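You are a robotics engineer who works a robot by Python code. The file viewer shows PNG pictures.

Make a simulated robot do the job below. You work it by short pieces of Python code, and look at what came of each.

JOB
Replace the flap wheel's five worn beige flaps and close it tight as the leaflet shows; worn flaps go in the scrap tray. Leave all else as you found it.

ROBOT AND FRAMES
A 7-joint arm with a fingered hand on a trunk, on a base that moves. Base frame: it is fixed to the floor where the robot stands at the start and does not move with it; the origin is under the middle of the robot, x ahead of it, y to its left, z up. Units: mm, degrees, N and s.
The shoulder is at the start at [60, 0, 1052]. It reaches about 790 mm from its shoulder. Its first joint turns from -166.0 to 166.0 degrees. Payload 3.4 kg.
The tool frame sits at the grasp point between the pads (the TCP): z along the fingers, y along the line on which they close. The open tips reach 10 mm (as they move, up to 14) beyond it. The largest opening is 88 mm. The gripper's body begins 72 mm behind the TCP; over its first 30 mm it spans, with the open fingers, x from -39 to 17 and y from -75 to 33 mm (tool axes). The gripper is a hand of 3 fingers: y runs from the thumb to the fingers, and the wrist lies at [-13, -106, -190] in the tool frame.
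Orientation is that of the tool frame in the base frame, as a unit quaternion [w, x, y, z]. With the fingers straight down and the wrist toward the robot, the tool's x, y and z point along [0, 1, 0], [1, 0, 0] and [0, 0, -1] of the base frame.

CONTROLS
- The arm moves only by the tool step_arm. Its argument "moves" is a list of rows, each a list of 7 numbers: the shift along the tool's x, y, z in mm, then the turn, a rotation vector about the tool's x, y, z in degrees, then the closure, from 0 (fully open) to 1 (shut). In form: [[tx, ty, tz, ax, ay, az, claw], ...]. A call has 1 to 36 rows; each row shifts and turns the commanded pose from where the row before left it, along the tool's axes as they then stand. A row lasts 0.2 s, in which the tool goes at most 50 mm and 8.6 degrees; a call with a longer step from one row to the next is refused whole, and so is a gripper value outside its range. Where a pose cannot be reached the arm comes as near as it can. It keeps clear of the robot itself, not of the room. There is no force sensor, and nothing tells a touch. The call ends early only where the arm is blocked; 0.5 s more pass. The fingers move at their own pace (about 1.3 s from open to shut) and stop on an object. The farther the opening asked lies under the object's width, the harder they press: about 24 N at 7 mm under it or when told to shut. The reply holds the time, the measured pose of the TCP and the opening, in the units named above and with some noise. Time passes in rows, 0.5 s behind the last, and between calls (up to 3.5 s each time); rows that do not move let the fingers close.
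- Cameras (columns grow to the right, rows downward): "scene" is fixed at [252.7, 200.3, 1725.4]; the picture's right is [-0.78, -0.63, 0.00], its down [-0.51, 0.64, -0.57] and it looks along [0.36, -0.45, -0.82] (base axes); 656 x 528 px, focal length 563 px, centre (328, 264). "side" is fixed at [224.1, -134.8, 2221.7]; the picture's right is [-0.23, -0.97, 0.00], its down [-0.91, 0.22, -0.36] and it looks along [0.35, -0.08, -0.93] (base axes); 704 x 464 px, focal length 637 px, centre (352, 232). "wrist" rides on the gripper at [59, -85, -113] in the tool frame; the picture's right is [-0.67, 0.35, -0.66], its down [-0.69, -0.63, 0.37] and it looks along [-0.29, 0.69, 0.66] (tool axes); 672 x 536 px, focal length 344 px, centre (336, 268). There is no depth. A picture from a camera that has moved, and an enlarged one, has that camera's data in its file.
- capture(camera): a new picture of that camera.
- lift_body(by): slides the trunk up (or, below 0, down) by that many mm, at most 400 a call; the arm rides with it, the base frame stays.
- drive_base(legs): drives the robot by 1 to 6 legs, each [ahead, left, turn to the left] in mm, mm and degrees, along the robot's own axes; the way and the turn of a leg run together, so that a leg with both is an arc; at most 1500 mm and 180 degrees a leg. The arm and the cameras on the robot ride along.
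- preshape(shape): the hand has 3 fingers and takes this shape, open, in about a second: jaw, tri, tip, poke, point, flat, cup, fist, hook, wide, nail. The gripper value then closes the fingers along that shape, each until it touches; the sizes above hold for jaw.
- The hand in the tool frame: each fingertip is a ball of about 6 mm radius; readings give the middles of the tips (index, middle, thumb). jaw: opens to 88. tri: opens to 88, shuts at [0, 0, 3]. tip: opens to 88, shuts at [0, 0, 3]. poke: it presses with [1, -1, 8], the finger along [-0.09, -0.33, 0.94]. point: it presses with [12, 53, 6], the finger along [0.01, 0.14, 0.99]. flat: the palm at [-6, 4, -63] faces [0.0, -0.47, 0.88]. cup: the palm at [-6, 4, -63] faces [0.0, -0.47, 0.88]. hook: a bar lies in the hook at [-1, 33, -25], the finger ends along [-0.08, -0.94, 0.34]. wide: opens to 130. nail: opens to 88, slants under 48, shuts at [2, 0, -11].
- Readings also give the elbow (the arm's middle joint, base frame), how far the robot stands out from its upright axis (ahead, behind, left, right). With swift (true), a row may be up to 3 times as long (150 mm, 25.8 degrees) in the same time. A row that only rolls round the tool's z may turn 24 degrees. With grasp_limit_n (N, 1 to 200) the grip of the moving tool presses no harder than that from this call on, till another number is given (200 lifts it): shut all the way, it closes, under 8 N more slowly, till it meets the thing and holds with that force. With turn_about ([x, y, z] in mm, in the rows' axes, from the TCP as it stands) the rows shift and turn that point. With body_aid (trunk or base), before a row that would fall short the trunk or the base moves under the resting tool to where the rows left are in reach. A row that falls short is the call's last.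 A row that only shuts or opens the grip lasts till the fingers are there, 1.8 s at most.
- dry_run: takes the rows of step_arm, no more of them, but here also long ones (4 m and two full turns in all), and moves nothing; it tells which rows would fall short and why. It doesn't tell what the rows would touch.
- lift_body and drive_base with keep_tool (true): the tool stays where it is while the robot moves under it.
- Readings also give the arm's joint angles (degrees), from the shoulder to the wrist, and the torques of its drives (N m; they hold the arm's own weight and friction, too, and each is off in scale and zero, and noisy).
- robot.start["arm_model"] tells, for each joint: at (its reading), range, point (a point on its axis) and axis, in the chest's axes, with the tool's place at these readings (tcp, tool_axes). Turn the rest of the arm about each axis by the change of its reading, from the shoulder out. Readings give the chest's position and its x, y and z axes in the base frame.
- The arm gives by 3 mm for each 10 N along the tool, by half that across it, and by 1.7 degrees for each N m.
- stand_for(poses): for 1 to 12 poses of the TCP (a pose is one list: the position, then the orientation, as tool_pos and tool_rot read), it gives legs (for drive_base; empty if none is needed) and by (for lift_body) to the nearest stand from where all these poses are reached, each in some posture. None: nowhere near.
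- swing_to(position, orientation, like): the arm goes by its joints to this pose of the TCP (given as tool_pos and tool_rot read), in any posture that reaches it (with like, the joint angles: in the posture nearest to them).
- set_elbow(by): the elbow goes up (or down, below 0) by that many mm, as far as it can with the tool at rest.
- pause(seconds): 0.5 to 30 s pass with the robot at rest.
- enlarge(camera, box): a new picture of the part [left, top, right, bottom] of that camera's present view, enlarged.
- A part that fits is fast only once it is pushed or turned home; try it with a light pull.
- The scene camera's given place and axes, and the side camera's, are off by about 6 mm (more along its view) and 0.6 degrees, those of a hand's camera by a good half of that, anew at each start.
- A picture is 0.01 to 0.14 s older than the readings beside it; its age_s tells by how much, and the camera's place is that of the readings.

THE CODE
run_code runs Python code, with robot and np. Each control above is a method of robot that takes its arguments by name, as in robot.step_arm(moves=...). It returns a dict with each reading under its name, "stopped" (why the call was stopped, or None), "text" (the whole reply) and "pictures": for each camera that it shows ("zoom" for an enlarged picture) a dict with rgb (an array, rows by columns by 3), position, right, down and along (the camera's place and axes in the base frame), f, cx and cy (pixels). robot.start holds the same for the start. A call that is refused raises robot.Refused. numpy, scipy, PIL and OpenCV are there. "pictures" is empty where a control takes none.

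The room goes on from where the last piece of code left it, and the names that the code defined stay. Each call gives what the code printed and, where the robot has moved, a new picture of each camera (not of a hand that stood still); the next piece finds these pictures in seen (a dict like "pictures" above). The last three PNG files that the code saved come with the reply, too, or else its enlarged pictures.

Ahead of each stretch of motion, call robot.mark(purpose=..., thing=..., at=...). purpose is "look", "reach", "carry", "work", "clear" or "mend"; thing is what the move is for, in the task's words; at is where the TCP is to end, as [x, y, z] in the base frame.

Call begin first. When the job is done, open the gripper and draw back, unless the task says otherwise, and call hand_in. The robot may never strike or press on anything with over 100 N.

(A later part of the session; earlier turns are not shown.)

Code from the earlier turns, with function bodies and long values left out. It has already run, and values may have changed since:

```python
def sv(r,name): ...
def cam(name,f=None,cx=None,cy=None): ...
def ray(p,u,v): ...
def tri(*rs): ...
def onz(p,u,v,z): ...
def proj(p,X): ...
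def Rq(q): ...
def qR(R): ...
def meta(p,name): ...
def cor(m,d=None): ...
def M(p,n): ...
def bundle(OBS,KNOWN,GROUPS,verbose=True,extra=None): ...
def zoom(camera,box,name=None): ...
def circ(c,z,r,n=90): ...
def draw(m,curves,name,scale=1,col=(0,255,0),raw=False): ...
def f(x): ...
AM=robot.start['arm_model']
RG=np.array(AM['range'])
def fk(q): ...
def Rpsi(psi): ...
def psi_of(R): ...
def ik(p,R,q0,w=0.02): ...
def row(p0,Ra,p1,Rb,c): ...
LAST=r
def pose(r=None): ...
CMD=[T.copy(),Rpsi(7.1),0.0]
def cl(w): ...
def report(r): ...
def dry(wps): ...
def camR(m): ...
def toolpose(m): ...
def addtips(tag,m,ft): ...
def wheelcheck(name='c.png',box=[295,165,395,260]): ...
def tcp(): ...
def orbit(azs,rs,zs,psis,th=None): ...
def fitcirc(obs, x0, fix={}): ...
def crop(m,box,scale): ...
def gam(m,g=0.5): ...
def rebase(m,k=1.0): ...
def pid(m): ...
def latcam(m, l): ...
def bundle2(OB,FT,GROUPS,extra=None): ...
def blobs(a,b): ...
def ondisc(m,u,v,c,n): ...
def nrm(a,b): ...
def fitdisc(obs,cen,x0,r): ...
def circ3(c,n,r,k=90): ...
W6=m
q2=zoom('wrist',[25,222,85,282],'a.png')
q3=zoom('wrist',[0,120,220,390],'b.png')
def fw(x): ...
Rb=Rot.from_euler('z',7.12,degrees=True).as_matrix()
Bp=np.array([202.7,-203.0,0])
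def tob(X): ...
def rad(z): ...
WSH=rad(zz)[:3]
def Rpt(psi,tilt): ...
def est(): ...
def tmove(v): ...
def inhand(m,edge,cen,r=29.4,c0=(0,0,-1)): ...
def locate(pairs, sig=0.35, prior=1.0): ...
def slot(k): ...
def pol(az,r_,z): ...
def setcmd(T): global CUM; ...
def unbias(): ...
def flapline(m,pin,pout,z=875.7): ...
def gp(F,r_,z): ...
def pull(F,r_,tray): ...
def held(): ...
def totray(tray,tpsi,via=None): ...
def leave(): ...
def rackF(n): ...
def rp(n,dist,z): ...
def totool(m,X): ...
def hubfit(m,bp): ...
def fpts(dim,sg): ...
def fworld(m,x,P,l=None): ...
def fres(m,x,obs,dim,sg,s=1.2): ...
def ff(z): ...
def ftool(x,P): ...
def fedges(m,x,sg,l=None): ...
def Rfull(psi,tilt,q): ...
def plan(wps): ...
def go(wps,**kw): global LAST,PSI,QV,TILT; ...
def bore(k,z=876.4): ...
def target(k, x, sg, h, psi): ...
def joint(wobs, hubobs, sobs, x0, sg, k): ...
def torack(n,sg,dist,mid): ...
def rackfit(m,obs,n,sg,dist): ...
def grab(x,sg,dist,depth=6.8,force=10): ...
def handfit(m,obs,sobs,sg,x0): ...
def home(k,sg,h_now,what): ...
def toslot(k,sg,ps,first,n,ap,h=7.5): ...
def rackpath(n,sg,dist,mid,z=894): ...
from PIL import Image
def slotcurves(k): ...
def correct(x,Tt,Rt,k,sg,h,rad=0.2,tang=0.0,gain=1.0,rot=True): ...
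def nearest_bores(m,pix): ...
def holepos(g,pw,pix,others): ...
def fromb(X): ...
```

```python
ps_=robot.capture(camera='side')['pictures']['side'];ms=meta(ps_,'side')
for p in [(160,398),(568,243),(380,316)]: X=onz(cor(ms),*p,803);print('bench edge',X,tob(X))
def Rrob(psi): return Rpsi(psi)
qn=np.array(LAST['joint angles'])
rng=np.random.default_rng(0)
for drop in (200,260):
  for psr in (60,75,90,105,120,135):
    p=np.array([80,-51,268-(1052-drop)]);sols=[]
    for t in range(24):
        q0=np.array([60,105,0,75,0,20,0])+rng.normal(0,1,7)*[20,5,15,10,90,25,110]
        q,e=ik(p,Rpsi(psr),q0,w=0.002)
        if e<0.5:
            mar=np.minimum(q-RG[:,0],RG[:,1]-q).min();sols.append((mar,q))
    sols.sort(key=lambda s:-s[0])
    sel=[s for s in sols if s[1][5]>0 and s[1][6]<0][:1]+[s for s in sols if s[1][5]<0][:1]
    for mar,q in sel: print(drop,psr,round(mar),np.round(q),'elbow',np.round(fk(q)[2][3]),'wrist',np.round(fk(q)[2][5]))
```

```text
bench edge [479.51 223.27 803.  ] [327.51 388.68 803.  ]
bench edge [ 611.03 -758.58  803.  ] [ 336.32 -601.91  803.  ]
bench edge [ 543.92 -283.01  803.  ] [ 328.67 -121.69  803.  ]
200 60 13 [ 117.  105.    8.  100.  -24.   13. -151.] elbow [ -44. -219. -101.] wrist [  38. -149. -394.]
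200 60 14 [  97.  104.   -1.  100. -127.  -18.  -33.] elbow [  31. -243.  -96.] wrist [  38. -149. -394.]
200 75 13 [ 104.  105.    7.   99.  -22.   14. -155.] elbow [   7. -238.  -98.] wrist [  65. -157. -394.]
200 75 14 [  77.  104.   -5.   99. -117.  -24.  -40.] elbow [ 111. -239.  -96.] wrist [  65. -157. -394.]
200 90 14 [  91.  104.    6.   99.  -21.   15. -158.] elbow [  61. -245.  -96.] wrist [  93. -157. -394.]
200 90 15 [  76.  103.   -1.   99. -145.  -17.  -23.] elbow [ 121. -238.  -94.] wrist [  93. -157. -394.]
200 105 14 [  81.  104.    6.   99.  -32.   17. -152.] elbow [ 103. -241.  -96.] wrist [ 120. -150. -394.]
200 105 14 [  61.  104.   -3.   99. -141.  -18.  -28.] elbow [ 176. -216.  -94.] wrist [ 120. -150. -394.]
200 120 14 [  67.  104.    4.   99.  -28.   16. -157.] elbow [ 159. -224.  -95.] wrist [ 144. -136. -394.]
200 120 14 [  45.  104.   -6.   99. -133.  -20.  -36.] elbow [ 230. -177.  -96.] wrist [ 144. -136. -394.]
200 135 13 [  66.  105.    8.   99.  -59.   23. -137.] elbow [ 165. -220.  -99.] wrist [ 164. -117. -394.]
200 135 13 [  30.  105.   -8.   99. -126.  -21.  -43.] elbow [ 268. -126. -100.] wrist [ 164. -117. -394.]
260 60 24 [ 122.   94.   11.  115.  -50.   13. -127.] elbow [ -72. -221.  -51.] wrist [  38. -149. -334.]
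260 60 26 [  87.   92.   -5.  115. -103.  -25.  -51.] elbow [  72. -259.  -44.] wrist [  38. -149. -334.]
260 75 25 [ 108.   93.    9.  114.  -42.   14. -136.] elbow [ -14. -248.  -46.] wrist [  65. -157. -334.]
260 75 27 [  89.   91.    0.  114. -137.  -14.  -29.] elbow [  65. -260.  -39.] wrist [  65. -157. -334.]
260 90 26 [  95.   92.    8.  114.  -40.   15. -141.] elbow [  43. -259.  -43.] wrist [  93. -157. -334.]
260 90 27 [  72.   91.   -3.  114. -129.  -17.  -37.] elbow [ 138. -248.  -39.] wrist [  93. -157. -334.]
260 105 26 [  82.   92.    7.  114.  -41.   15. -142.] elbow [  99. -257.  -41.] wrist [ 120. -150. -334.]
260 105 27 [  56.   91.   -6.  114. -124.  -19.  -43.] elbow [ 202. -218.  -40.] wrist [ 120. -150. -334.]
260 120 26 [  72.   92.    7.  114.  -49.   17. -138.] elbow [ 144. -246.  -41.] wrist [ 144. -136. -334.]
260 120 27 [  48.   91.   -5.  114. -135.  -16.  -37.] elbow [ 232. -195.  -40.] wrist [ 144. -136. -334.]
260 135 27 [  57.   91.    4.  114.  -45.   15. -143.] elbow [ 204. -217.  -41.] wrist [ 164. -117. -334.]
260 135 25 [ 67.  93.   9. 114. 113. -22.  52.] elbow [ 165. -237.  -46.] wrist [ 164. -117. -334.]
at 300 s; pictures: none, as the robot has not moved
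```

```python
def rb(x,y,z): return fromb([x,y,z])
SH=1052
leg1=[dict(p=rb(425,-290,955),psi=59,n=2),dict(p=rb(340,-370,955),psi=55,n=3),dict(p=rb(250,-400,935),psi=54,c=cl(46),n=3),dict(p=rb(200,-380,860),psi=62,n=2),dict(p=rb(170,-335,760),psi=74,n=3)]
leg2=[dict(p=rb(110,-230,SH-460),psi=91,n=5),dict(p=rb(82,-75,SH-520),psi=97,n=4),dict(p=rb(80,-51,SH-570),psi=97,n=2)]
dry(leg1+leg2)
rows,st=plan(leg1+leg2);print(max(np.linalg.norm(r_[:3]) for r_ in rows))
q=qn.copy()
for s_ in st:
    q,e=ik(tob(s_[0])-[0,0,SH],Rb.T@s_[1],q);PP=fk(q)[2]
    print(np.round(tob(s_[0])),np.round(q),round(e,1),'elbow',np.round(PP[3]),'wrist',np.round(PP[5]))
```

```text
24 every row is in reach
fingertips at the last pose, as now bent (base frame): [[277.0, -205.0, 478.0], [291.0, -202.0, 478.0], [292.0, -286.0, 479.0]]
46.165463281548476
[ 438. -272.  943.] [  32.   42.  -26.   75.   52.   84. -121.] 0.0 elbow [ 221. -116.  174.] wrist [ 385. -365.   81.]
[ 425. -290.  955.] [  34.   42.  -27.   74.   52.   86. -121.] 0.0 elbow [ 215. -122.  174.] wrist [ 370. -381.   93.]
[ 397. -317.  955.] [  38.   42.  -28.   73.   52.   88. -123.] 0.0 elbow [ 207. -135.  172.] wrist [ 339. -407.   93.]
[ 368. -343.  955.] [  42.   44.  -29.   71.   52.   91. -126.] 0.0 elbow [ 199. -149.  167.] wrist [ 309. -432.   93.]
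[ 340. -370.  955.] [  47.   46.  -29.   67.   52.   94. -127.] 0.0 elbow [ 190. -165.  159.] wrist [ 278. -457.   93.]
[ 310. -380.  948.] [  50.   46.  -30.   69.   51.   95. -131.] 0.0 elbow [ 181. -170.  160.] wrist [ 248. -467.   86.]
[ 280. -390.  942.] [  53.   46.  -31.   70.   51.   95. -135.] 0.0 elbow [ 173. -177.  158.] wrist [ 217. -476.   80.]
[ 250. -400.  935.] [  56.   47.  -32.   70.   50.   96. -139.] 0.0 elbow [ 163. -186.  155.] wrist [ 187. -486.   73.]
[ 225. -390.  898.] [  57.   49.  -32.   76.   48.   93. -147.] 0.0 elbow [ 163. -190.  151.] wrist [ 168. -480.   35.]
[ 200. -380.  860.] [  58.   51.  -31.   80.   46.   90. -156.] 0.0 elbow [ 162. -197.  142.] wrist [ 149. -474.   -2.]
[ 190. -365.  827.] [  58.   53.  -30.   84.   45.   87. -162.] 0.0 elbow [ 165. -201.  134.] wrist [ 146. -462.  -36.]
[ 180. -350.  793.] [  58.   55.  -29.   87.   44.   83. -168.] 0.0 elbow [ 169. -205.  124.] wrist [ 143. -450.  -69.]
[ 170. -335.  760.] [  60.   58.  -25.   89.   41.   77. -172.] 0.0 elbow [ 165. -213.  114.] wrist [ 140. -437. -102.]
[ 158. -314.  726.] [  69.   58.  -14.   93.   32.   69. -172.] 0.0 elbow [ 140. -225.  110.] wrist [ 134. -418. -136.]
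[ 146. -293.  693.] [  75.   61.   -6.   95.   24.   61. -172.] 0.0 elbow [ 120. -237.   98.] wrist [ 128. -398. -169.]
[ 134. -272.  659.] [  80.   65.   -1.   96.   17.   55. -172.] 0.0 elbow [ 104. -247.   80.] wrist [ 123. -378. -203.]
[ 122. -251.  626.] [  83.   70.    3.   97.   11.   49. -172.] 0.0 elbow [  91. -255.   57.] wrist [ 117. -358. -237.]
[ 110. -230.  592.] [  86.   76.    4.   96.    5.   45. -172.] 0.0 elbow [  83. -260.   31.] wrist [ 111. -337. -270.]
[ 103. -191.  577.] [  87.   77.    5.  102.    3.   37. -172.] 0.0 elbow [  78. -261.   24.] wrist [ 107. -298. -285.]
[  96. -153.  562.] [  87.   80.    5.  106.    0.   30. -172.] 0.0 elbow [  77. -262.   11.] wrist [ 103. -259. -300.]
[  89. -114.  547.] [  87.   84.    5.  110.   -1.   23. -172.] 0.0 elbow [  77. -262.   -6.] wrist [  99. -220. -315.]
[ 82. -75. 532.] [  86.   89.    4.  112.   -3.   16. -172.] 0.0 elbow [  79. -261.  -28.] wrist [  94. -181. -330.]
[ 81. -63. 507.] [  86.   95.    4.  108.   -3.   15. -172.] 0.0 elbow [  80. -256.  -55.] wrist [  93. -169. -355.]
[ 80. -51. 482.] [  86.  101.    4.  102.   -3.   14. -172.] 0.0 elbow [  79. -249.  -82.] wrist [  92. -157. -380.]
at 300 s; pictures: scene, wrist, side
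```

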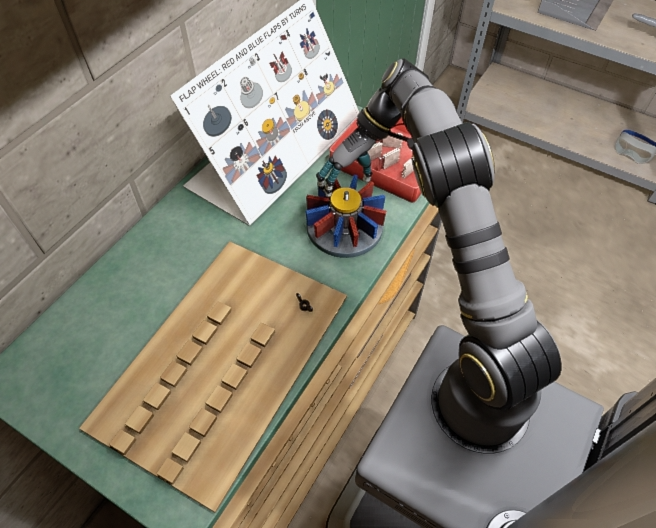

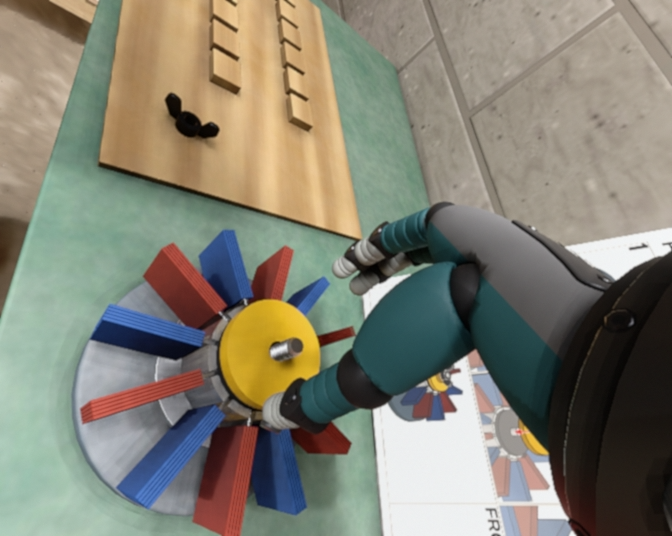

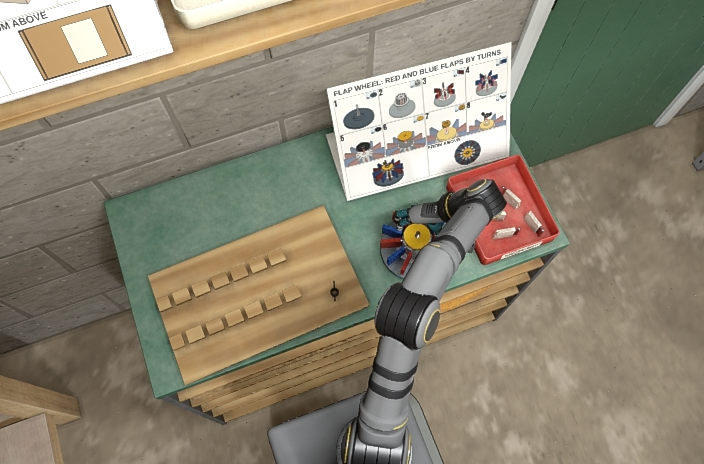

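```python
leg1=[dict(p=rb(425,-290,955),psi=59,n=2),dict(p=rb(340,-370,955),psi=55,n=3),dict(p=rb(250,-400,935),psi=54,c=cl(46),n=3),dict(p=rb(200,-380,860),psi=59,n=2),dict(p=rb(170,-335,760),psi=68,n=3)]
robot.mark(purpose='mend',thing='washer',at=[288,-244,275])
unbias();go(leg1)
r=robot.lift_body(by=-220);LAST=r;print(r['text'])
dz=r['chest position'][2]-1051.6;print(dz)
CMD[0]=CMD[0]+[0,0,dz]
m=tcp();print(proj(cor(m),WSH))
```

```text
t 302.7 pos [ 411.2 -515.2  758.9] err [-1.71 -0.85 -1.1 ] rot err [-0.11  0.02 -0.01] psi 68.0 w 45.9 tips [[4.1, 29.1, 4.8], [-9.6, 28.8, 1.9], [0.3, -28.6, 3.0]] q [58.3, 58.5, -29.5, 90.5, 47.0, 78.0, -171.2] stopped None
time: 305.9
tool_pos: [413.0, -515.7, 538.5]
tool_rot: [0.0, 0.191, 0.982, -0.002]
grip_width: 45.9
shape: jaw
fingertips: [[4.1, 29.1, 4.8], [-9.6, 28.8, 1.9], [0.3, -28.6, 3.0]]
joint angles: [58.4, 58.4, -29.2, 90.4, 46.8, 77.9, -171.0]
joint torques: [0.56, -12.18, -2.77, -2.6, -0.06, 0.36, -0.06]
elbow: [396.5, -390.6, 942.2]
trunk travel left (down, up): [-305.0, 285.0]
robot x, y, heading: [202.7, -203.0, 7.0]
stands out: [277.0, 279.0, 276.0, 494.0]
chest position: [203.1, -203.5, 832.7]
chest axes: [[0.9923, 0.1241, 0.0006], [-0.1241, 0.9923, 0.0003], [-0.0006, -0.0004, 1.0]]
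-218.89999999999986
cam tcp [ 413.08 -516.13  538.25] err [ 0.17 -1.78 -2.85] psi 68.18 tilt [-0.09 -0.01]
[128.31 143.94]
at 306 s; pictures: scene, wrist, side
```

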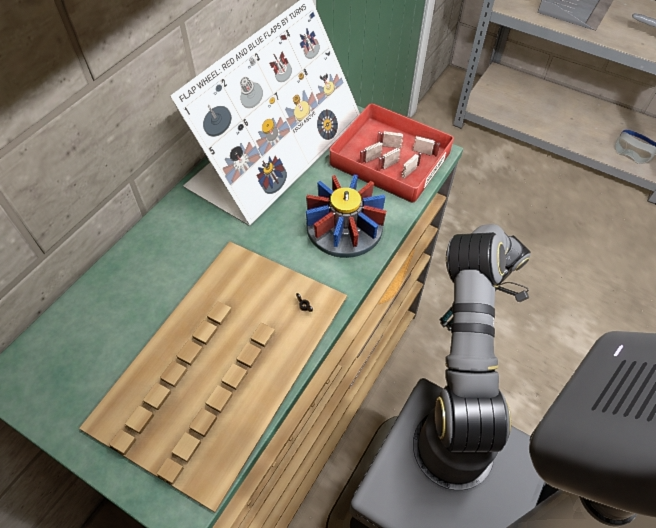

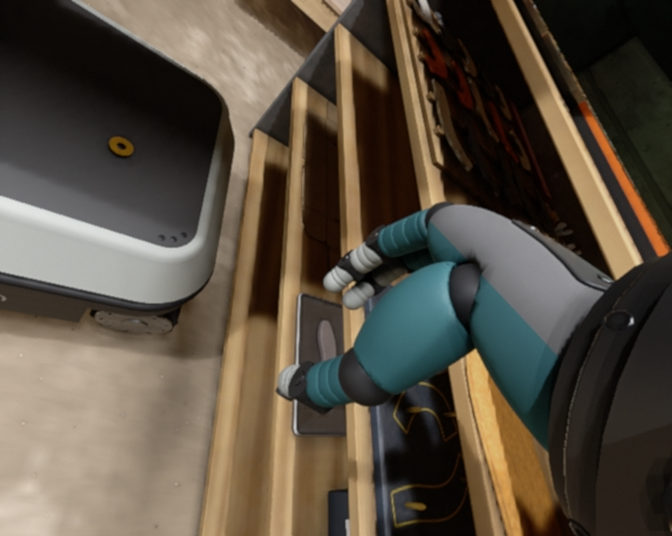

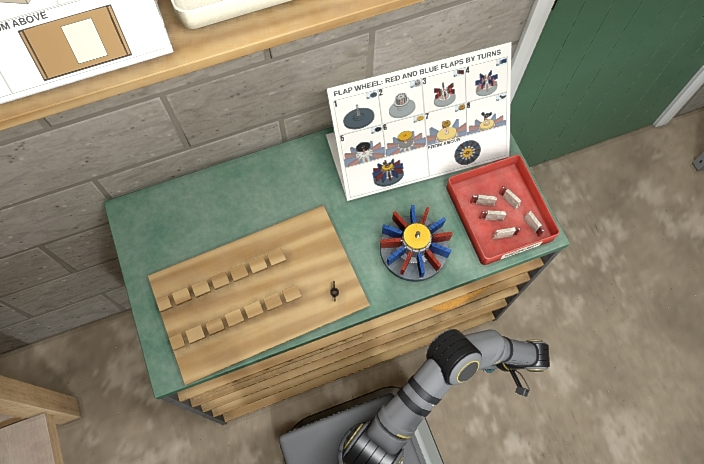

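```python
d1=zoom('wrist',[96,126,146,166]);Image.fromarray(gam(d1,0.6)['rgb']).save('a.png')
d0=zoom('wrist',[0,0,300,340]);Image.fromarray(gam(d0,0.6)['rgb']).save('b.png')
```

```text
at 306 s; pictures: a.png, b.png
```

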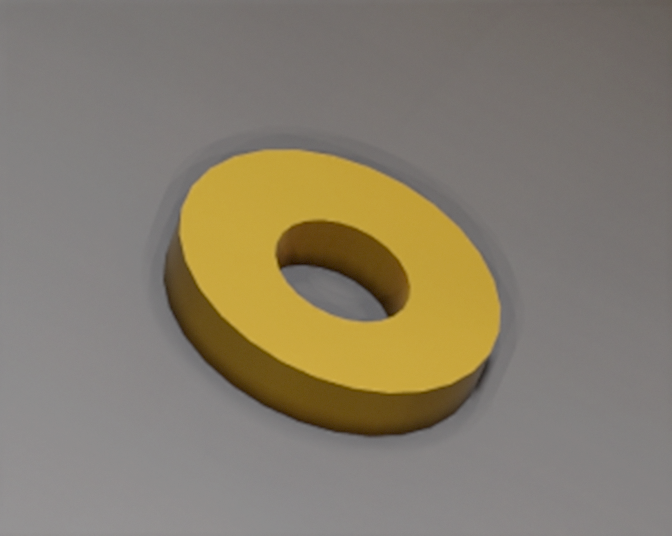

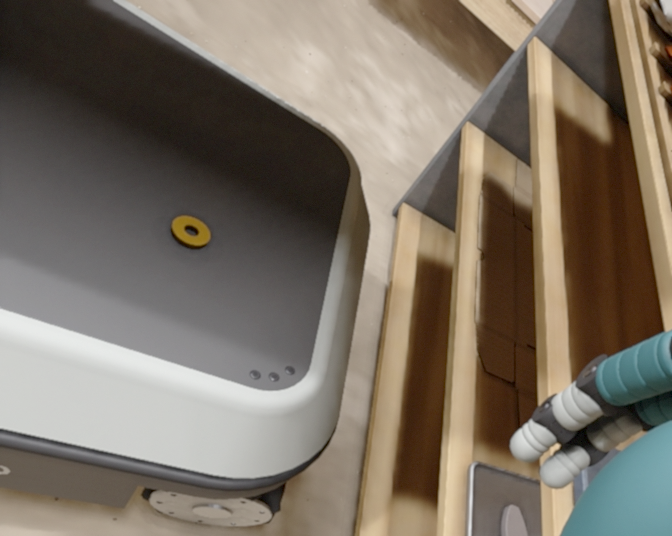

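```python
X,e_=tri(ray(cor(d1),342,270),ray(cor(q2),337,267));print(X,e_,tob(X))
edge=[(280,149),(179,225),(500,315),(390,394),(220,165),(230,320),(400,183),(470,245),(470,372),(300,372)]
for z in (250,260,270): print(z,fitcirc([(d1,edge)],[288,-244,z,12.8],{2:z}))
# three lamps on the deck in both views
for a_,b_ in [((255,375),(53,377)),((273,377),(69,385)),((290,370),(90,387))]:
    Y,e_=tri(ray(cor(d0),*a_),ray(cor(q3),*b_));print(Y,e_,tob(Y))
WS2=X
low=[(170,295),(260,400),(370,435),(440,422)]
for dz_ in (3,4,5,6,7.7):
    print(dz_,[round(float(np.linalg.norm(onz(cor(d1),*p,X[2]-dz_)[:2]-X[:2])),1) for p in low],[round(float(np.linalg.norm(onz(cor(d1),*p,X[2])[:2]-X[:2])),1) for p in edge[:4]])
```

```text
[ 282.39 -238.68  253.11] [0.36, 0.36] [ 74.65 -45.29 253.11]
250 (array([ 281.88, -235.93,  250.  ,   13.08]), np.float64(0.31))
260 (array([ 282.87, -244.35,  260.  ,   12.76]), np.float64(0.3))
270 (array([ 283.86, -252.77,  270.  ,   12.44]), np.float64(0.29))
[ 366.42 -332.74  246.62] [0.15, 0.15] [ 146.37 -149.03  246.62]
[ 379.16 -326.57  244.93] [0.1, 0.1] [ 159.78 -144.49  244.93]
[ 389.15 -314.5   245.82] [0.48, 0.48] [ 171.19 -133.75  245.82]
3 [14.3, 15.7, 15.5, 14.4] [13.4, 13.2, 12.9, 12.9]
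4 [13.8, 14.9, 14.7, 13.9] [13.4, 13.2, 12.9, 12.9]
5 [13.4, 14.1, 14.0, 13.5] [13.4, 13.2, 12.9, 12.9]
6 [13.1, 13.3, 13.3, 13.1] [13.4, 13.2, 12.9, 12.9]
7.7 [12.5, 12.0, 12.2, 12.4] [13.4, 13.2, 12.9, 12.9]
at 306 s; pictures: none, as the robot has not moved
```

```python
W=np.array([282.4,-238.7,253.0]);psw=92
def wpath(z):
    tp=W-Rpsi(psw)@[-1.2,0,0]
    return [dict(p=rb(115,-235,385),psi=82,n=5),dict(p=np.r_[tp[:2]+[2,-30],322],psi=psw,n=4),dict(p=np.r_[tp[:2],300],n=1),dict(p=np.r_[tp[:2],z],n=3)]
for z in (280,265,255,250,240): print(z);dry(wpath(z))
```

```text
280
13 every row is in reach
fingertips at the last pose, as now bent (base frame): [[274.0, -213.0, 272.0], [288.0, -212.0, 273.0], [281.0, -270.0, 273.0]]
265
13 every row is in reach
fingertips at the last pose, as now bent (base frame): [[274.0, -213.0, 257.0], [288.0, -212.0, 258.0], [281.0, -270.0, 258.0]]
255
13 would fall short: row 13 (row 13: the arm would meet the robot's body; short by 7.0 mm and 0.0 degrees; no clear posture reaches the last pose from here; it does with the base -200.0 mm ahead and 0.0 to the left; with body_aid the robot looks for a place from which the rows are in reach)
fingertips at the last pose, as now bent (base frame): [[274.0, -213.0, 247.0], [288.0, -212.0, 248.0], [281.0, -270.0, 248.0]]
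250
13 would fall short: row 13 (row 13: the arm would meet the robot's body; short by 13.0 mm and 0.0 degrees; no clear posture reaches the last pose from here; it does with the base -200.0 mm ahead and 0.0 to the left; with body_aid the robot looks for a place from which the rows are in reach)
fingertips at the last pose, as now bent (base frame): [[274.0, -213.0, 242.0], [288.0, -212.0, 243.0], [281.0, -270.0, 243.0]]
240
13 would fall short: row 12, 13 (row 12: the arm would meet the robot's body; short by 4.0 mm and 0.0 degrees; no clear posture reaches the last pose from here; it does with the base -200.0 mm ahead and 0.0 to the left; with body_aid the robot looks for a place from which the rows are in reach)
fingertips at the last pose, as now bent (base frame): [[274.0, -213.0, 232.0], [288.0, -212.0, 233.0], [281.0, -270.0, 233.0]]
at 306 s; pictures: scene, wrist, side
```

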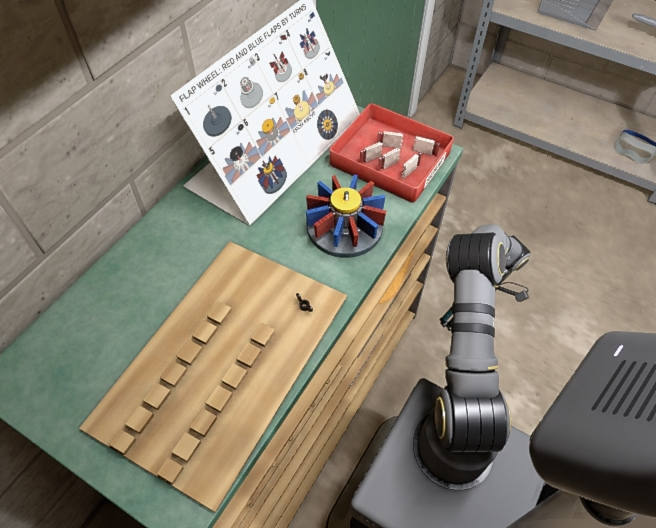

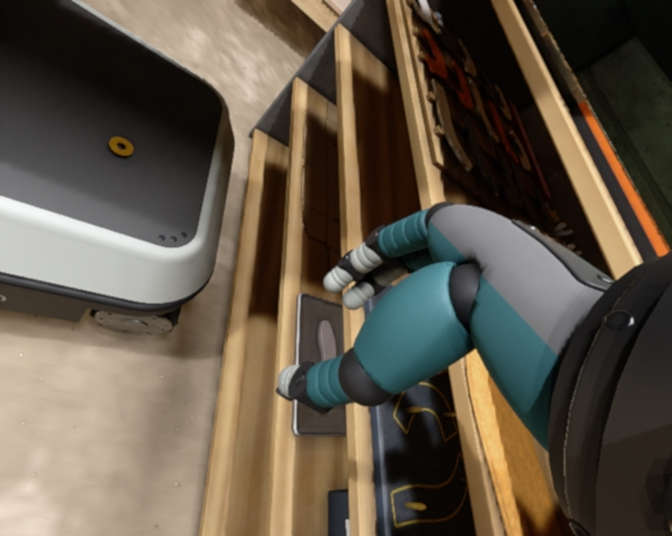

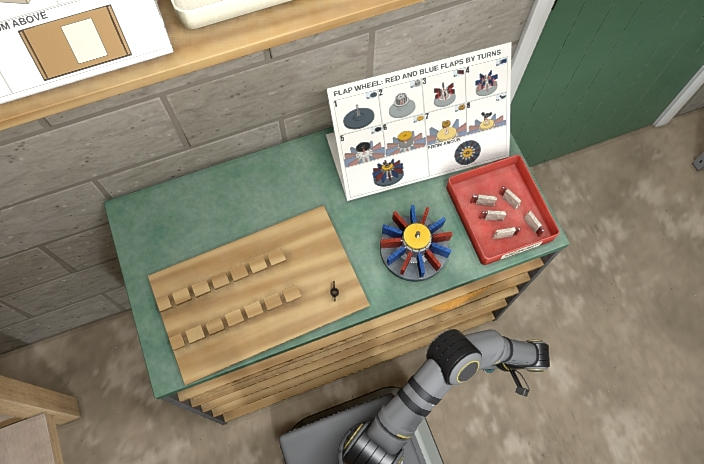

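```python
import re
def lim(z,c=None,q=None,psi=None):
    w=wpath(z)
    if c is not None: w[1]['c']=c
    if q is not None: w[1]['q']=q
    if psi is not None: w[1]['psi']=psi
    rows,_=plan(w);t=robot.dry_run(moves=rows)['text'];m_=re.search(r'short by ([\d.]+)',t);print(z,c,q,m_.group(0) if m_ else 'ok',t.split('frame):')[-1].strip())
for z in (264,263,262,261,260,259,258,257): lim(z)
for c in (0,cl(35),1.0): lim(255,c)
print(robot.dry_run(moves=[[0,0,0,0,0,0,CMD[2]]])['text'],CMD[0])
```

```text
264 None None ok [[274.0, -213.0, 256.0], [288.0, -212.0, 257.0], [281.0, -270.0, 257.0]]
263 None None ok [[274.0, -213.0, 255.0], [288.0, -212.0, 256.0], [281.0, -270.0, 256.0]]
262 None None ok [[274.0, -213.0, 254.0], [288.0, -212.0, 255.0], [281.0, -270.0, 255.0]]
261 None None ok [[274.0, -213.0, 253.0], [288.0, -212.0, 254.0], [281.0, -270.0, 254.0]]
260 None None ok [[274.0, -213.0, 252.0], [288.0, -212.0, 253.0], [281.0, -270.0, 253.0]]
259 None None short by 4.0 [[274.0, -213.0, 251.0], [288.0, -212.0, 252.0], [281.0, -270.0, 252.0]]
258 None None short by 5.0 [[274.0, -213.0, 250.0], [288.0, -212.0, 251.0], [281.0, -270.0, 251.0]]
257 None None short by 6.0 [[274.0, -213.0, 249.0], [288.0, -212.0, 250.0], [281.0, -270.0, 250.0]]
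255 0 None short by 9.0 [[274.0, -213.0, 247.0], [288.0, -212.0, 248.0], [281.0, -270.0, 248.0]]
255 0.6022727272727273 None short by 9.0 [[274.0, -213.0, 247.0], [288.0, -212.0, 248.0], [281.0, -270.0, 248.0]]
255 1.0 None short by 9.0 [[274.0, -213.0, 247.0], [288.0, -212.0, 248.0], [281.0, -270.0, 248.0]]
every row is in reach
fingertips at the last pose, as now bent (base frame): [[418.0, -488.0, 534.0], [431.0, -493.0, 535.0], [401.0, -543.0, 535.0]] [ 412.91 -514.35  541.1 ]
at 306 s; pictures: scene, wrist, side
```

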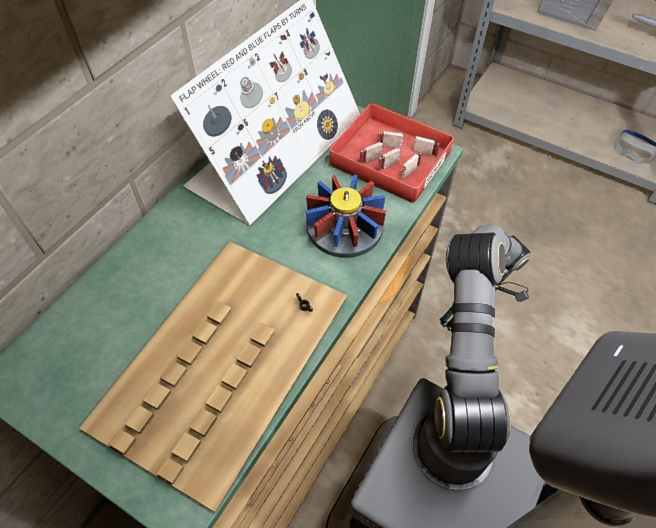

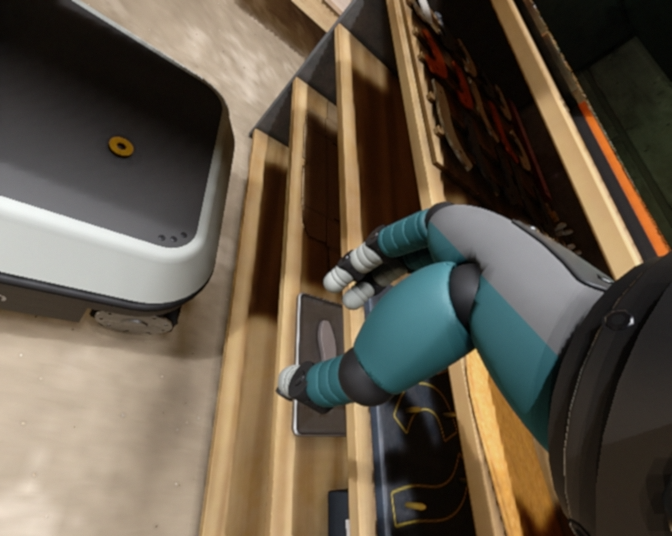

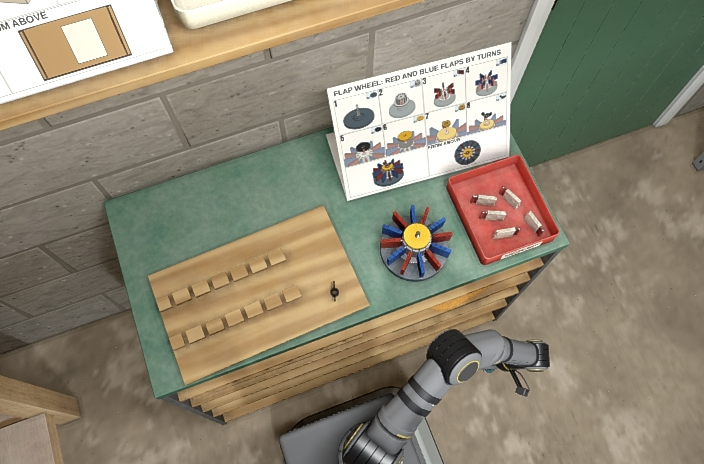

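```python
CMD[0]=CMD[0]+[0,0,-3.0]
robot.mark(purpose='mend',thing='washer',at=[282,-239,258])
w=wpath(279);w[-1]['n']=2;w[1]['c']=cl(40)
go(w);tcp()
d2=zoom('wrist',[225,235,405,435]);Image.fromarray(gam(d2,0.6)['rgb']).save('a.png')
print(LAST['elbow'],LAST['joint torques'])
```

```text
t 308.8 pos [ 277.8 -241.6  279.1] err [-3.4  -2.86  0.1 ] rot err [ 0.12 -0.11 -0.05] psi 92.0 w 39.8 tips [[4.5, 25.6, 2.8], [-8.8, 26.1, 2.7], [-0.3, -26.2, 3.1]] q [96.7, 98.0, 5.3, 107.2, -25.0, 13.3, -154.2] stopped None
cam tcp [ 279.49 -240.87  278.54] err [-1.71 -2.13 -0.46] psi 92.04 tilt [0.03 0.14]
[268.4, -448.2, 760.6] [-0.08, -8.02, -0.07, 1.6, 0.02, 0.24, 0.0]
at 309 s; pictures: scene, wrist, side, a.png
```

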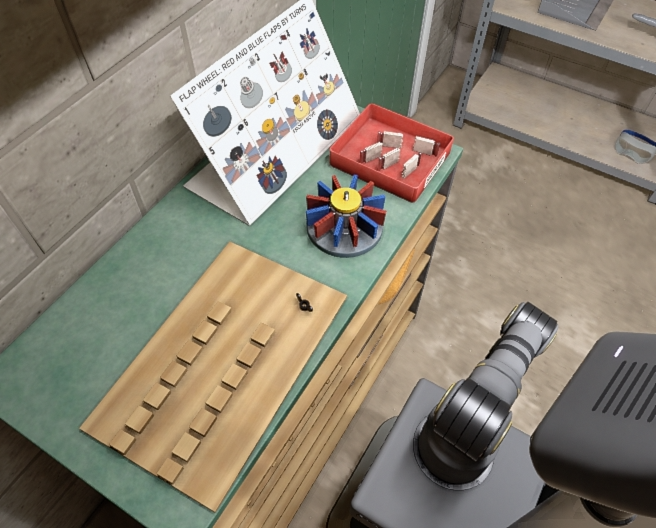

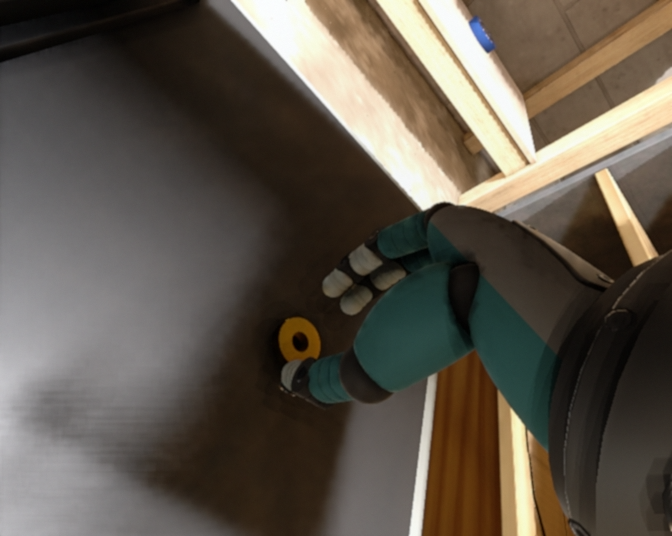

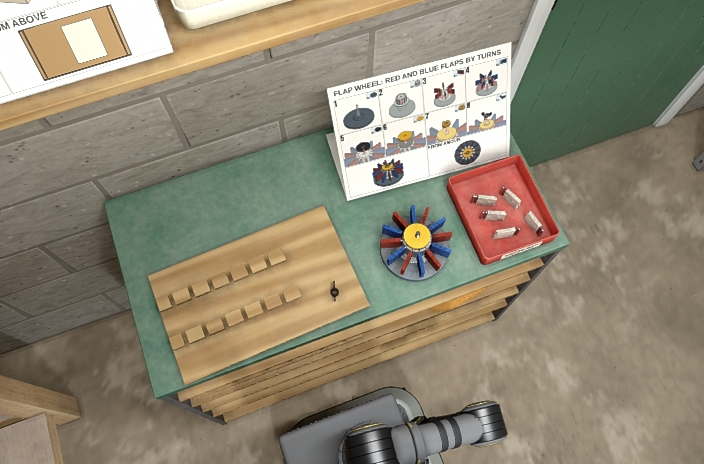

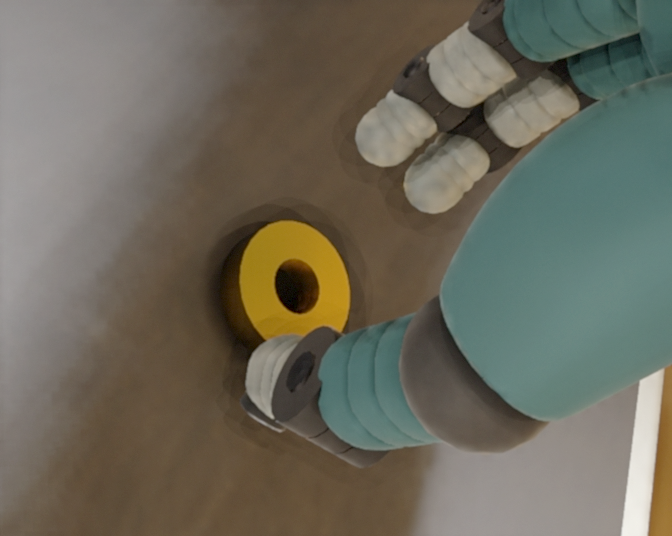

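```python
d3=zoom('wrist',[266,312,331,368]);Image.fromarray(gam(d3,0.5)['rgb']).save('a.png')
X,e_=tri(ray(cor(d1),342,270),ray(cor(d2),297,286));print(X,e_,totool(d2,X))
X,e_=tri(ray(cor(d1),342,270),ray(cor(d2),297,286),ray(cor(q2),337,267));print(X,e_,totool(d2,X))
edge2=[(285,220),(240,275),(351,295),(255,235),(325,238),(245,305),(262,335),(345,322)]
for z in (250,253,256,259): print(z,fitcirc([(d2,edge2)],[282,-239,z,12.8],{2:z}),fitcirc([(d1,edge)],[288,-244,z,12.8],{2:z}))
```

```text
[ 282.29 -240.36  255.37] [0.01, 0.01] [-2.8   0.36 23.17]
[ 282.69 -239.22  253.92] [0.54, 0.28, 0.34] [-3.24  1.48 24.63]
250 (array([ 284.62, -236.63,  250.  ,   13.4 ]), np.float64(0.28)) (array([ 281.88, -235.93,  250.  ,   13.08]), np.float64(0.31))
253 (array([ 283.35, -238.65,  253.  ,   13.12]), np.float64(0.27)) (array([ 282.18, -238.45,  253.  ,   12.99]), np.float64(0.3))
256 (array([ 282.07, -240.66,  256.  ,   12.85]), np.float64(0.26)) (array([ 282.48, -240.98,  256.  ,   12.89]), np.float64(0.3))
259 (array([ 280.8 , -242.68,  259.  ,   12.58]), np.float64(0.26)) (array([ 282.77, -243.5 ,  259.  ,   12.79]), np.float64(0.3))
at 309 s; pictures: a.png
```

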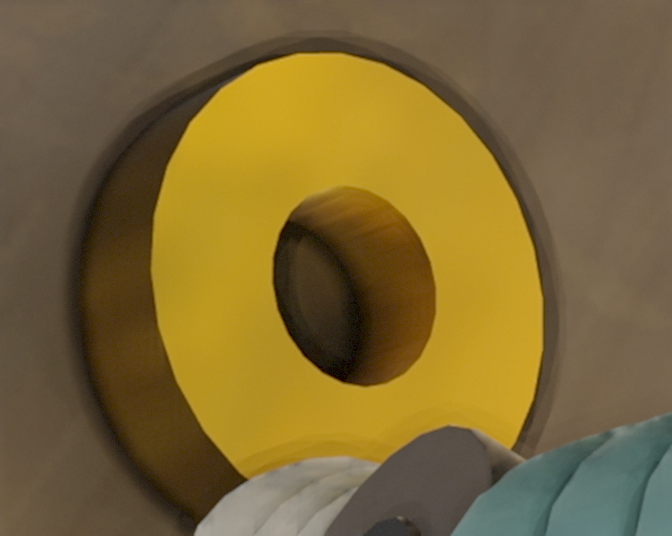

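```python
WS=np.array([282.2,-240.5,255.7])
r=robot.preshape(shape='nail');LAST=r;CMD[2]=0.0;print(r['fingertips'],r['grip_width'])
go([dict(c=cl(36),n=1)]);tcp()
d2=zoom('wrist',[225,235,405,435]);Image.fromarray(gam(d2,0.6)['rgb']).save('a.png')
for dz_ in (18,20,22,24,26,28,30,34):
    rows,_=plan([dict(d=[0,0,-dz_],n=2)]);t=robot.dry_run(moves=rows)['text'];m_=re.search(r'short by ([\d.]+)',t);print(dz_,m_.group(0) if m_ else 'ok',t.split('frame):')[-1].strip())
```

```text
[[0.0, 47.9, 1.7], [-8.1, -2.9, -37.7], [-0.3, -48.2, 1.5]] 78.6
t 311.8 pos [ 277.8 -241.7  279. ] err [-3.4  -2.96  0.  ] rot err [ 0.12 -0.11 -0.05] psi 92.0 w 35.2 tips [[1.9, 23.5, -10.3], [-6.9, -3.3, -39.9], [-0.1, -23.9, -10.2]] q [96.6, 98.0, 5.2, 107.2, -24.9, 13.2, -154.2] stopped None
cam tcp [ 279.5  -240.96  278.48] err [-1.7  -2.22 -0.52] psi 92.03 tilt [0.02 0.11]
18 ok [[278.0, -217.0, 271.0], [287.0, -244.0, 300.0], [281.0, -265.0, 271.0]]
20 ok [[278.0, -217.0, 269.0], [287.0, -244.0, 298.0], [281.0, -265.0, 269.0]]
22 ok [[278.0, -217.0, 267.0], [287.0, -244.0, 296.0], [281.0, -265.0, 267.0]]
24 ok [[278.0, -217.0, 265.0], [287.0, -244.0, 294.0], [281.0, -265.0, 265.0]]
26 ok [[278.0, -217.0, 263.0], [287.0, -244.0, 292.0], [281.0, -265.0, 263.0]]
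28 ok [[278.0, -217.0, 261.0], [287.0, -244.0, 290.0], [281.0, -265.0, 261.0]]
30 ok [[278.0, -217.0, 259.0], [287.0, -244.0, 288.0], [281.0, -265.0, 259.0]]
34 ok [[278.0, -217.0, 255.0], [287.0, -244.0, 284.0], [281.0, -265.0, 255.0]]
at 312 s; pictures: scene, wrist, side, a.png
```

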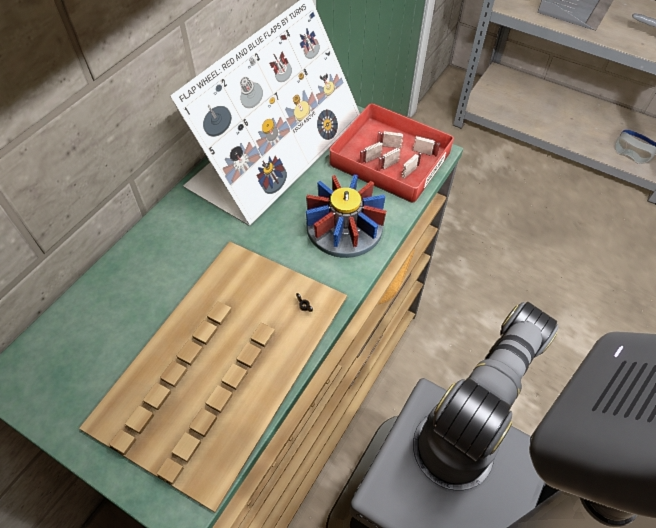

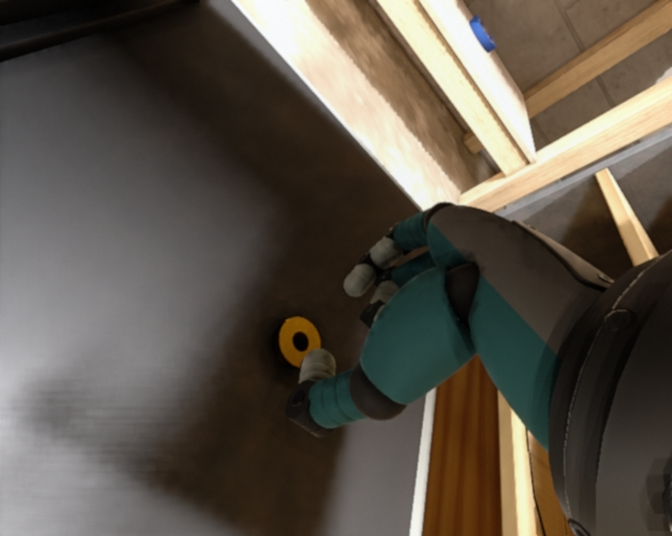

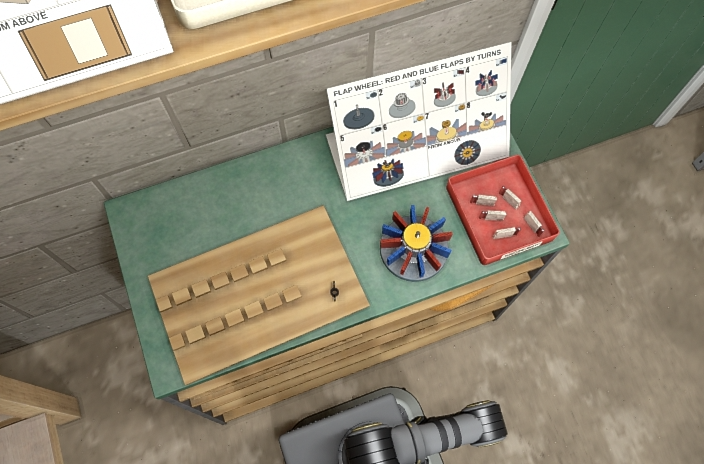

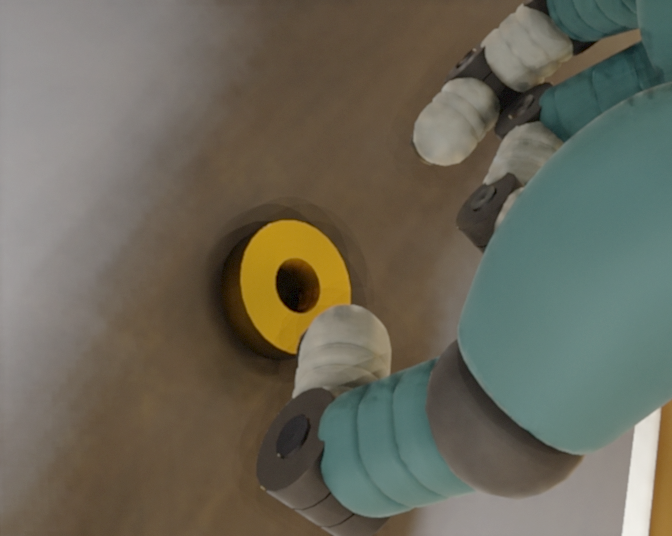

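```python
for dz_ in (32,33,34,35,36,37,38,39,40,44):
    rows,_=plan([dict(d=[0,0,-dz_],n=2)]);t=robot.dry_run(moves=rows)['text'];m_=re.search(r'short by ([\d.]+)',t);print(dz_,m_.group(0) if m_ else 'ok',t.split('frame):')[-1].strip())
print(totool(d2,WS));print(LAST['text'])
```

```text
32 ok [[278.0, -217.0, 257.0], [287.0, -244.0, 286.0], [281.0, -265.0, 257.0]]
33 ok [[278.0, -217.0, 256.0], [287.0, -244.0, 285.0], [281.0, -265.0, 256.0]]
34 ok [[278.0, -217.0, 255.0], [287.0, -244.0, 284.0], [281.0, -265.0, 255.0]]
35 ok [[278.0, -217.0, 254.0], [287.0, -244.0, 283.0], [281.0, -265.0, 254.0]]
36 ok [[278.0, -217.0, 253.0], [287.0, -244.0, 282.0], [281.0, -265.0, 253.0]]
37 short by 3.0 [[278.0, -217.0, 252.0], [287.0, -244.0, 281.0], [281.0, -265.0, 252.0]]
38 short by 5.0 [[278.0, -217.0, 251.0], [287.0, -244.0, 280.0], [281.0, -265.0, 251.0]]
39 short by 6.0 [[278.0, -217.0, 250.0], [287.0, -244.0, 279.0], [281.0, -265.0, 250.0]]
40 short by 6.0 [[278.0, -217.0, 249.0], [287.0, -244.0, 278.0], [281.0, -265.0, 249.0]]
44 short by 11.0 [[278.0, -217.0, 245.0], [287.0, -244.0, 274.0], [281.0, -265.0, 245.0]]
[-2.7   0.32 22.78]
time: 311.8
tool_pos: [277.8, -241.7, 279.0]
tool_rot: [0.001, -0.017, 1.0, 0.001]
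grip_width: 35.2
shape: nail
fingertips: [[1.9, 23.5, -10.3], [-6.9, -3.3, -39.9], [-0.1, -23.9, -10.2]]
joint angles: [96.6, 98.0, 5.2, 107.2, -24.9, 13.2, -154.2]
joint torques: [0.09, -8.53, 0.02, 1.85, -0.03, 0.31, 0.0]
elbow: [268.4, -448.2, 760.6]
joints allow a turn about the tool's z of: [40.0, -130.0]
trunk travel left (down, up): [-305.0, 285.0]
robot x, y, heading: [202.7, -203.0, 7.0]
stands out: [277.0, 279.0, 276.0, 317.0]
chest position: [202.8, -203.3, 832.6]
chest axes: [[0.9923, 0.1241, 0.0009], [-0.1241, 0.9923, 0.0], [-0.0009, -0.0002, 1.0]]
at 312 s; pictures: scene, wrist, side
```

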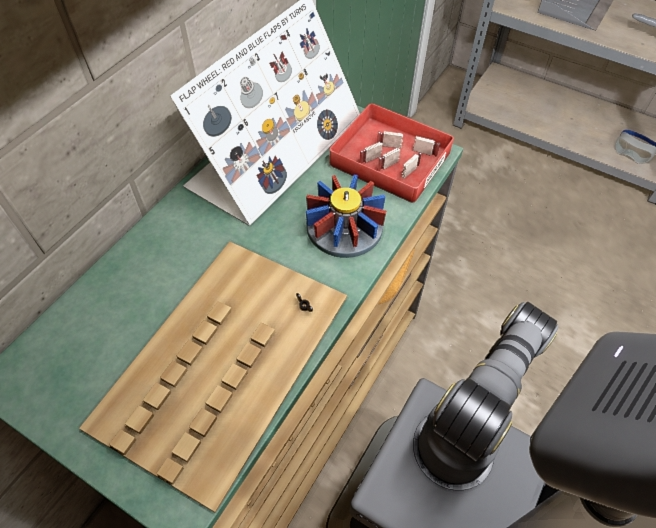

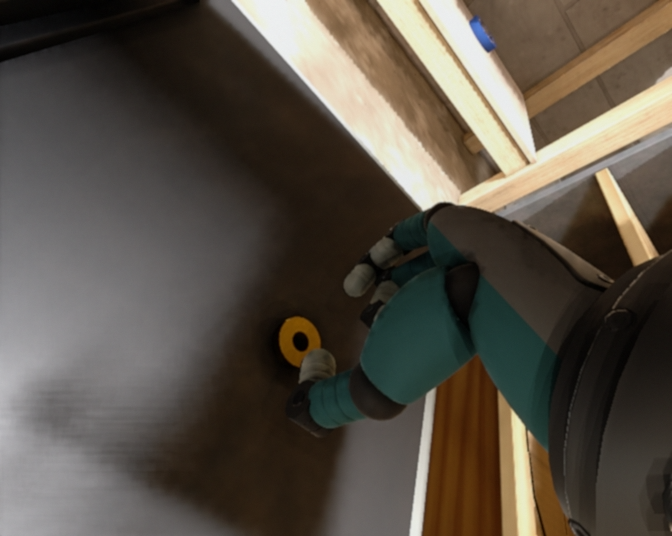

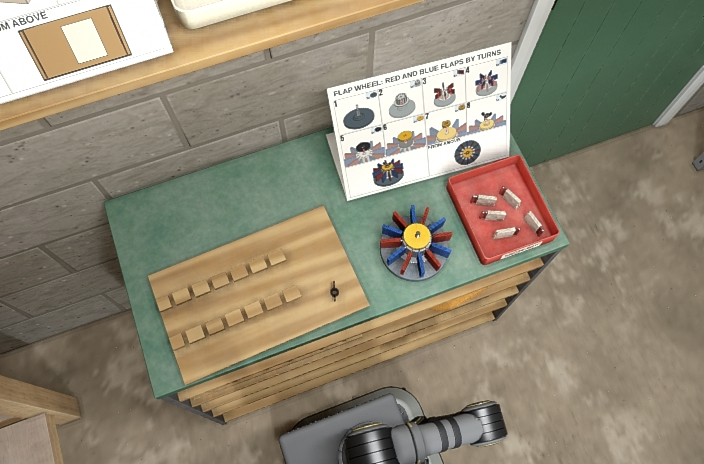

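```python
go([dict(d=tmove([-3.6,0.5,18]),n=2),dict(d=[0,0,-10.5],n=2)]);tcp()
d2=zoom('wrist',[270,250,410,390]);Image.fromarray(gam(d2,0.6)['rgb']).save('a.png')
T,R=toolpose(d2);print(totool(d2,WS))
draw(gam(d2,0.6),[circ(WS,WS[2],12.85),circ(WS,WS[2],5.4)]+[T+R@np.array(f_) for f_ in LAST['fingertips']],'b.png')
```

```text
t 313.1 pos [ 283.7 -240.4  251.4] err [-1.08 -2.28  0.9 ] rot err [ 0.12 -0.11 -0.05] psi 92.0 w 36.7 tips [[1.9, 23.5, -10.3], [-6.9, -3.3, -39.9], [1.1, -24.7, -11.7]] q [96.4, 103.6, 5.9, 100.3, -25.2, 14.6, -154.1] stopped None
cam tcp [ 284.09 -239.26  251.88] err [-0.69 -1.14  1.38] psi 92.05 tilt [-0.02  0.19]
[ 1.93 -1.16 -3.82]
at 313 s; pictures: scene, wrist, side, a.png, b.png
```

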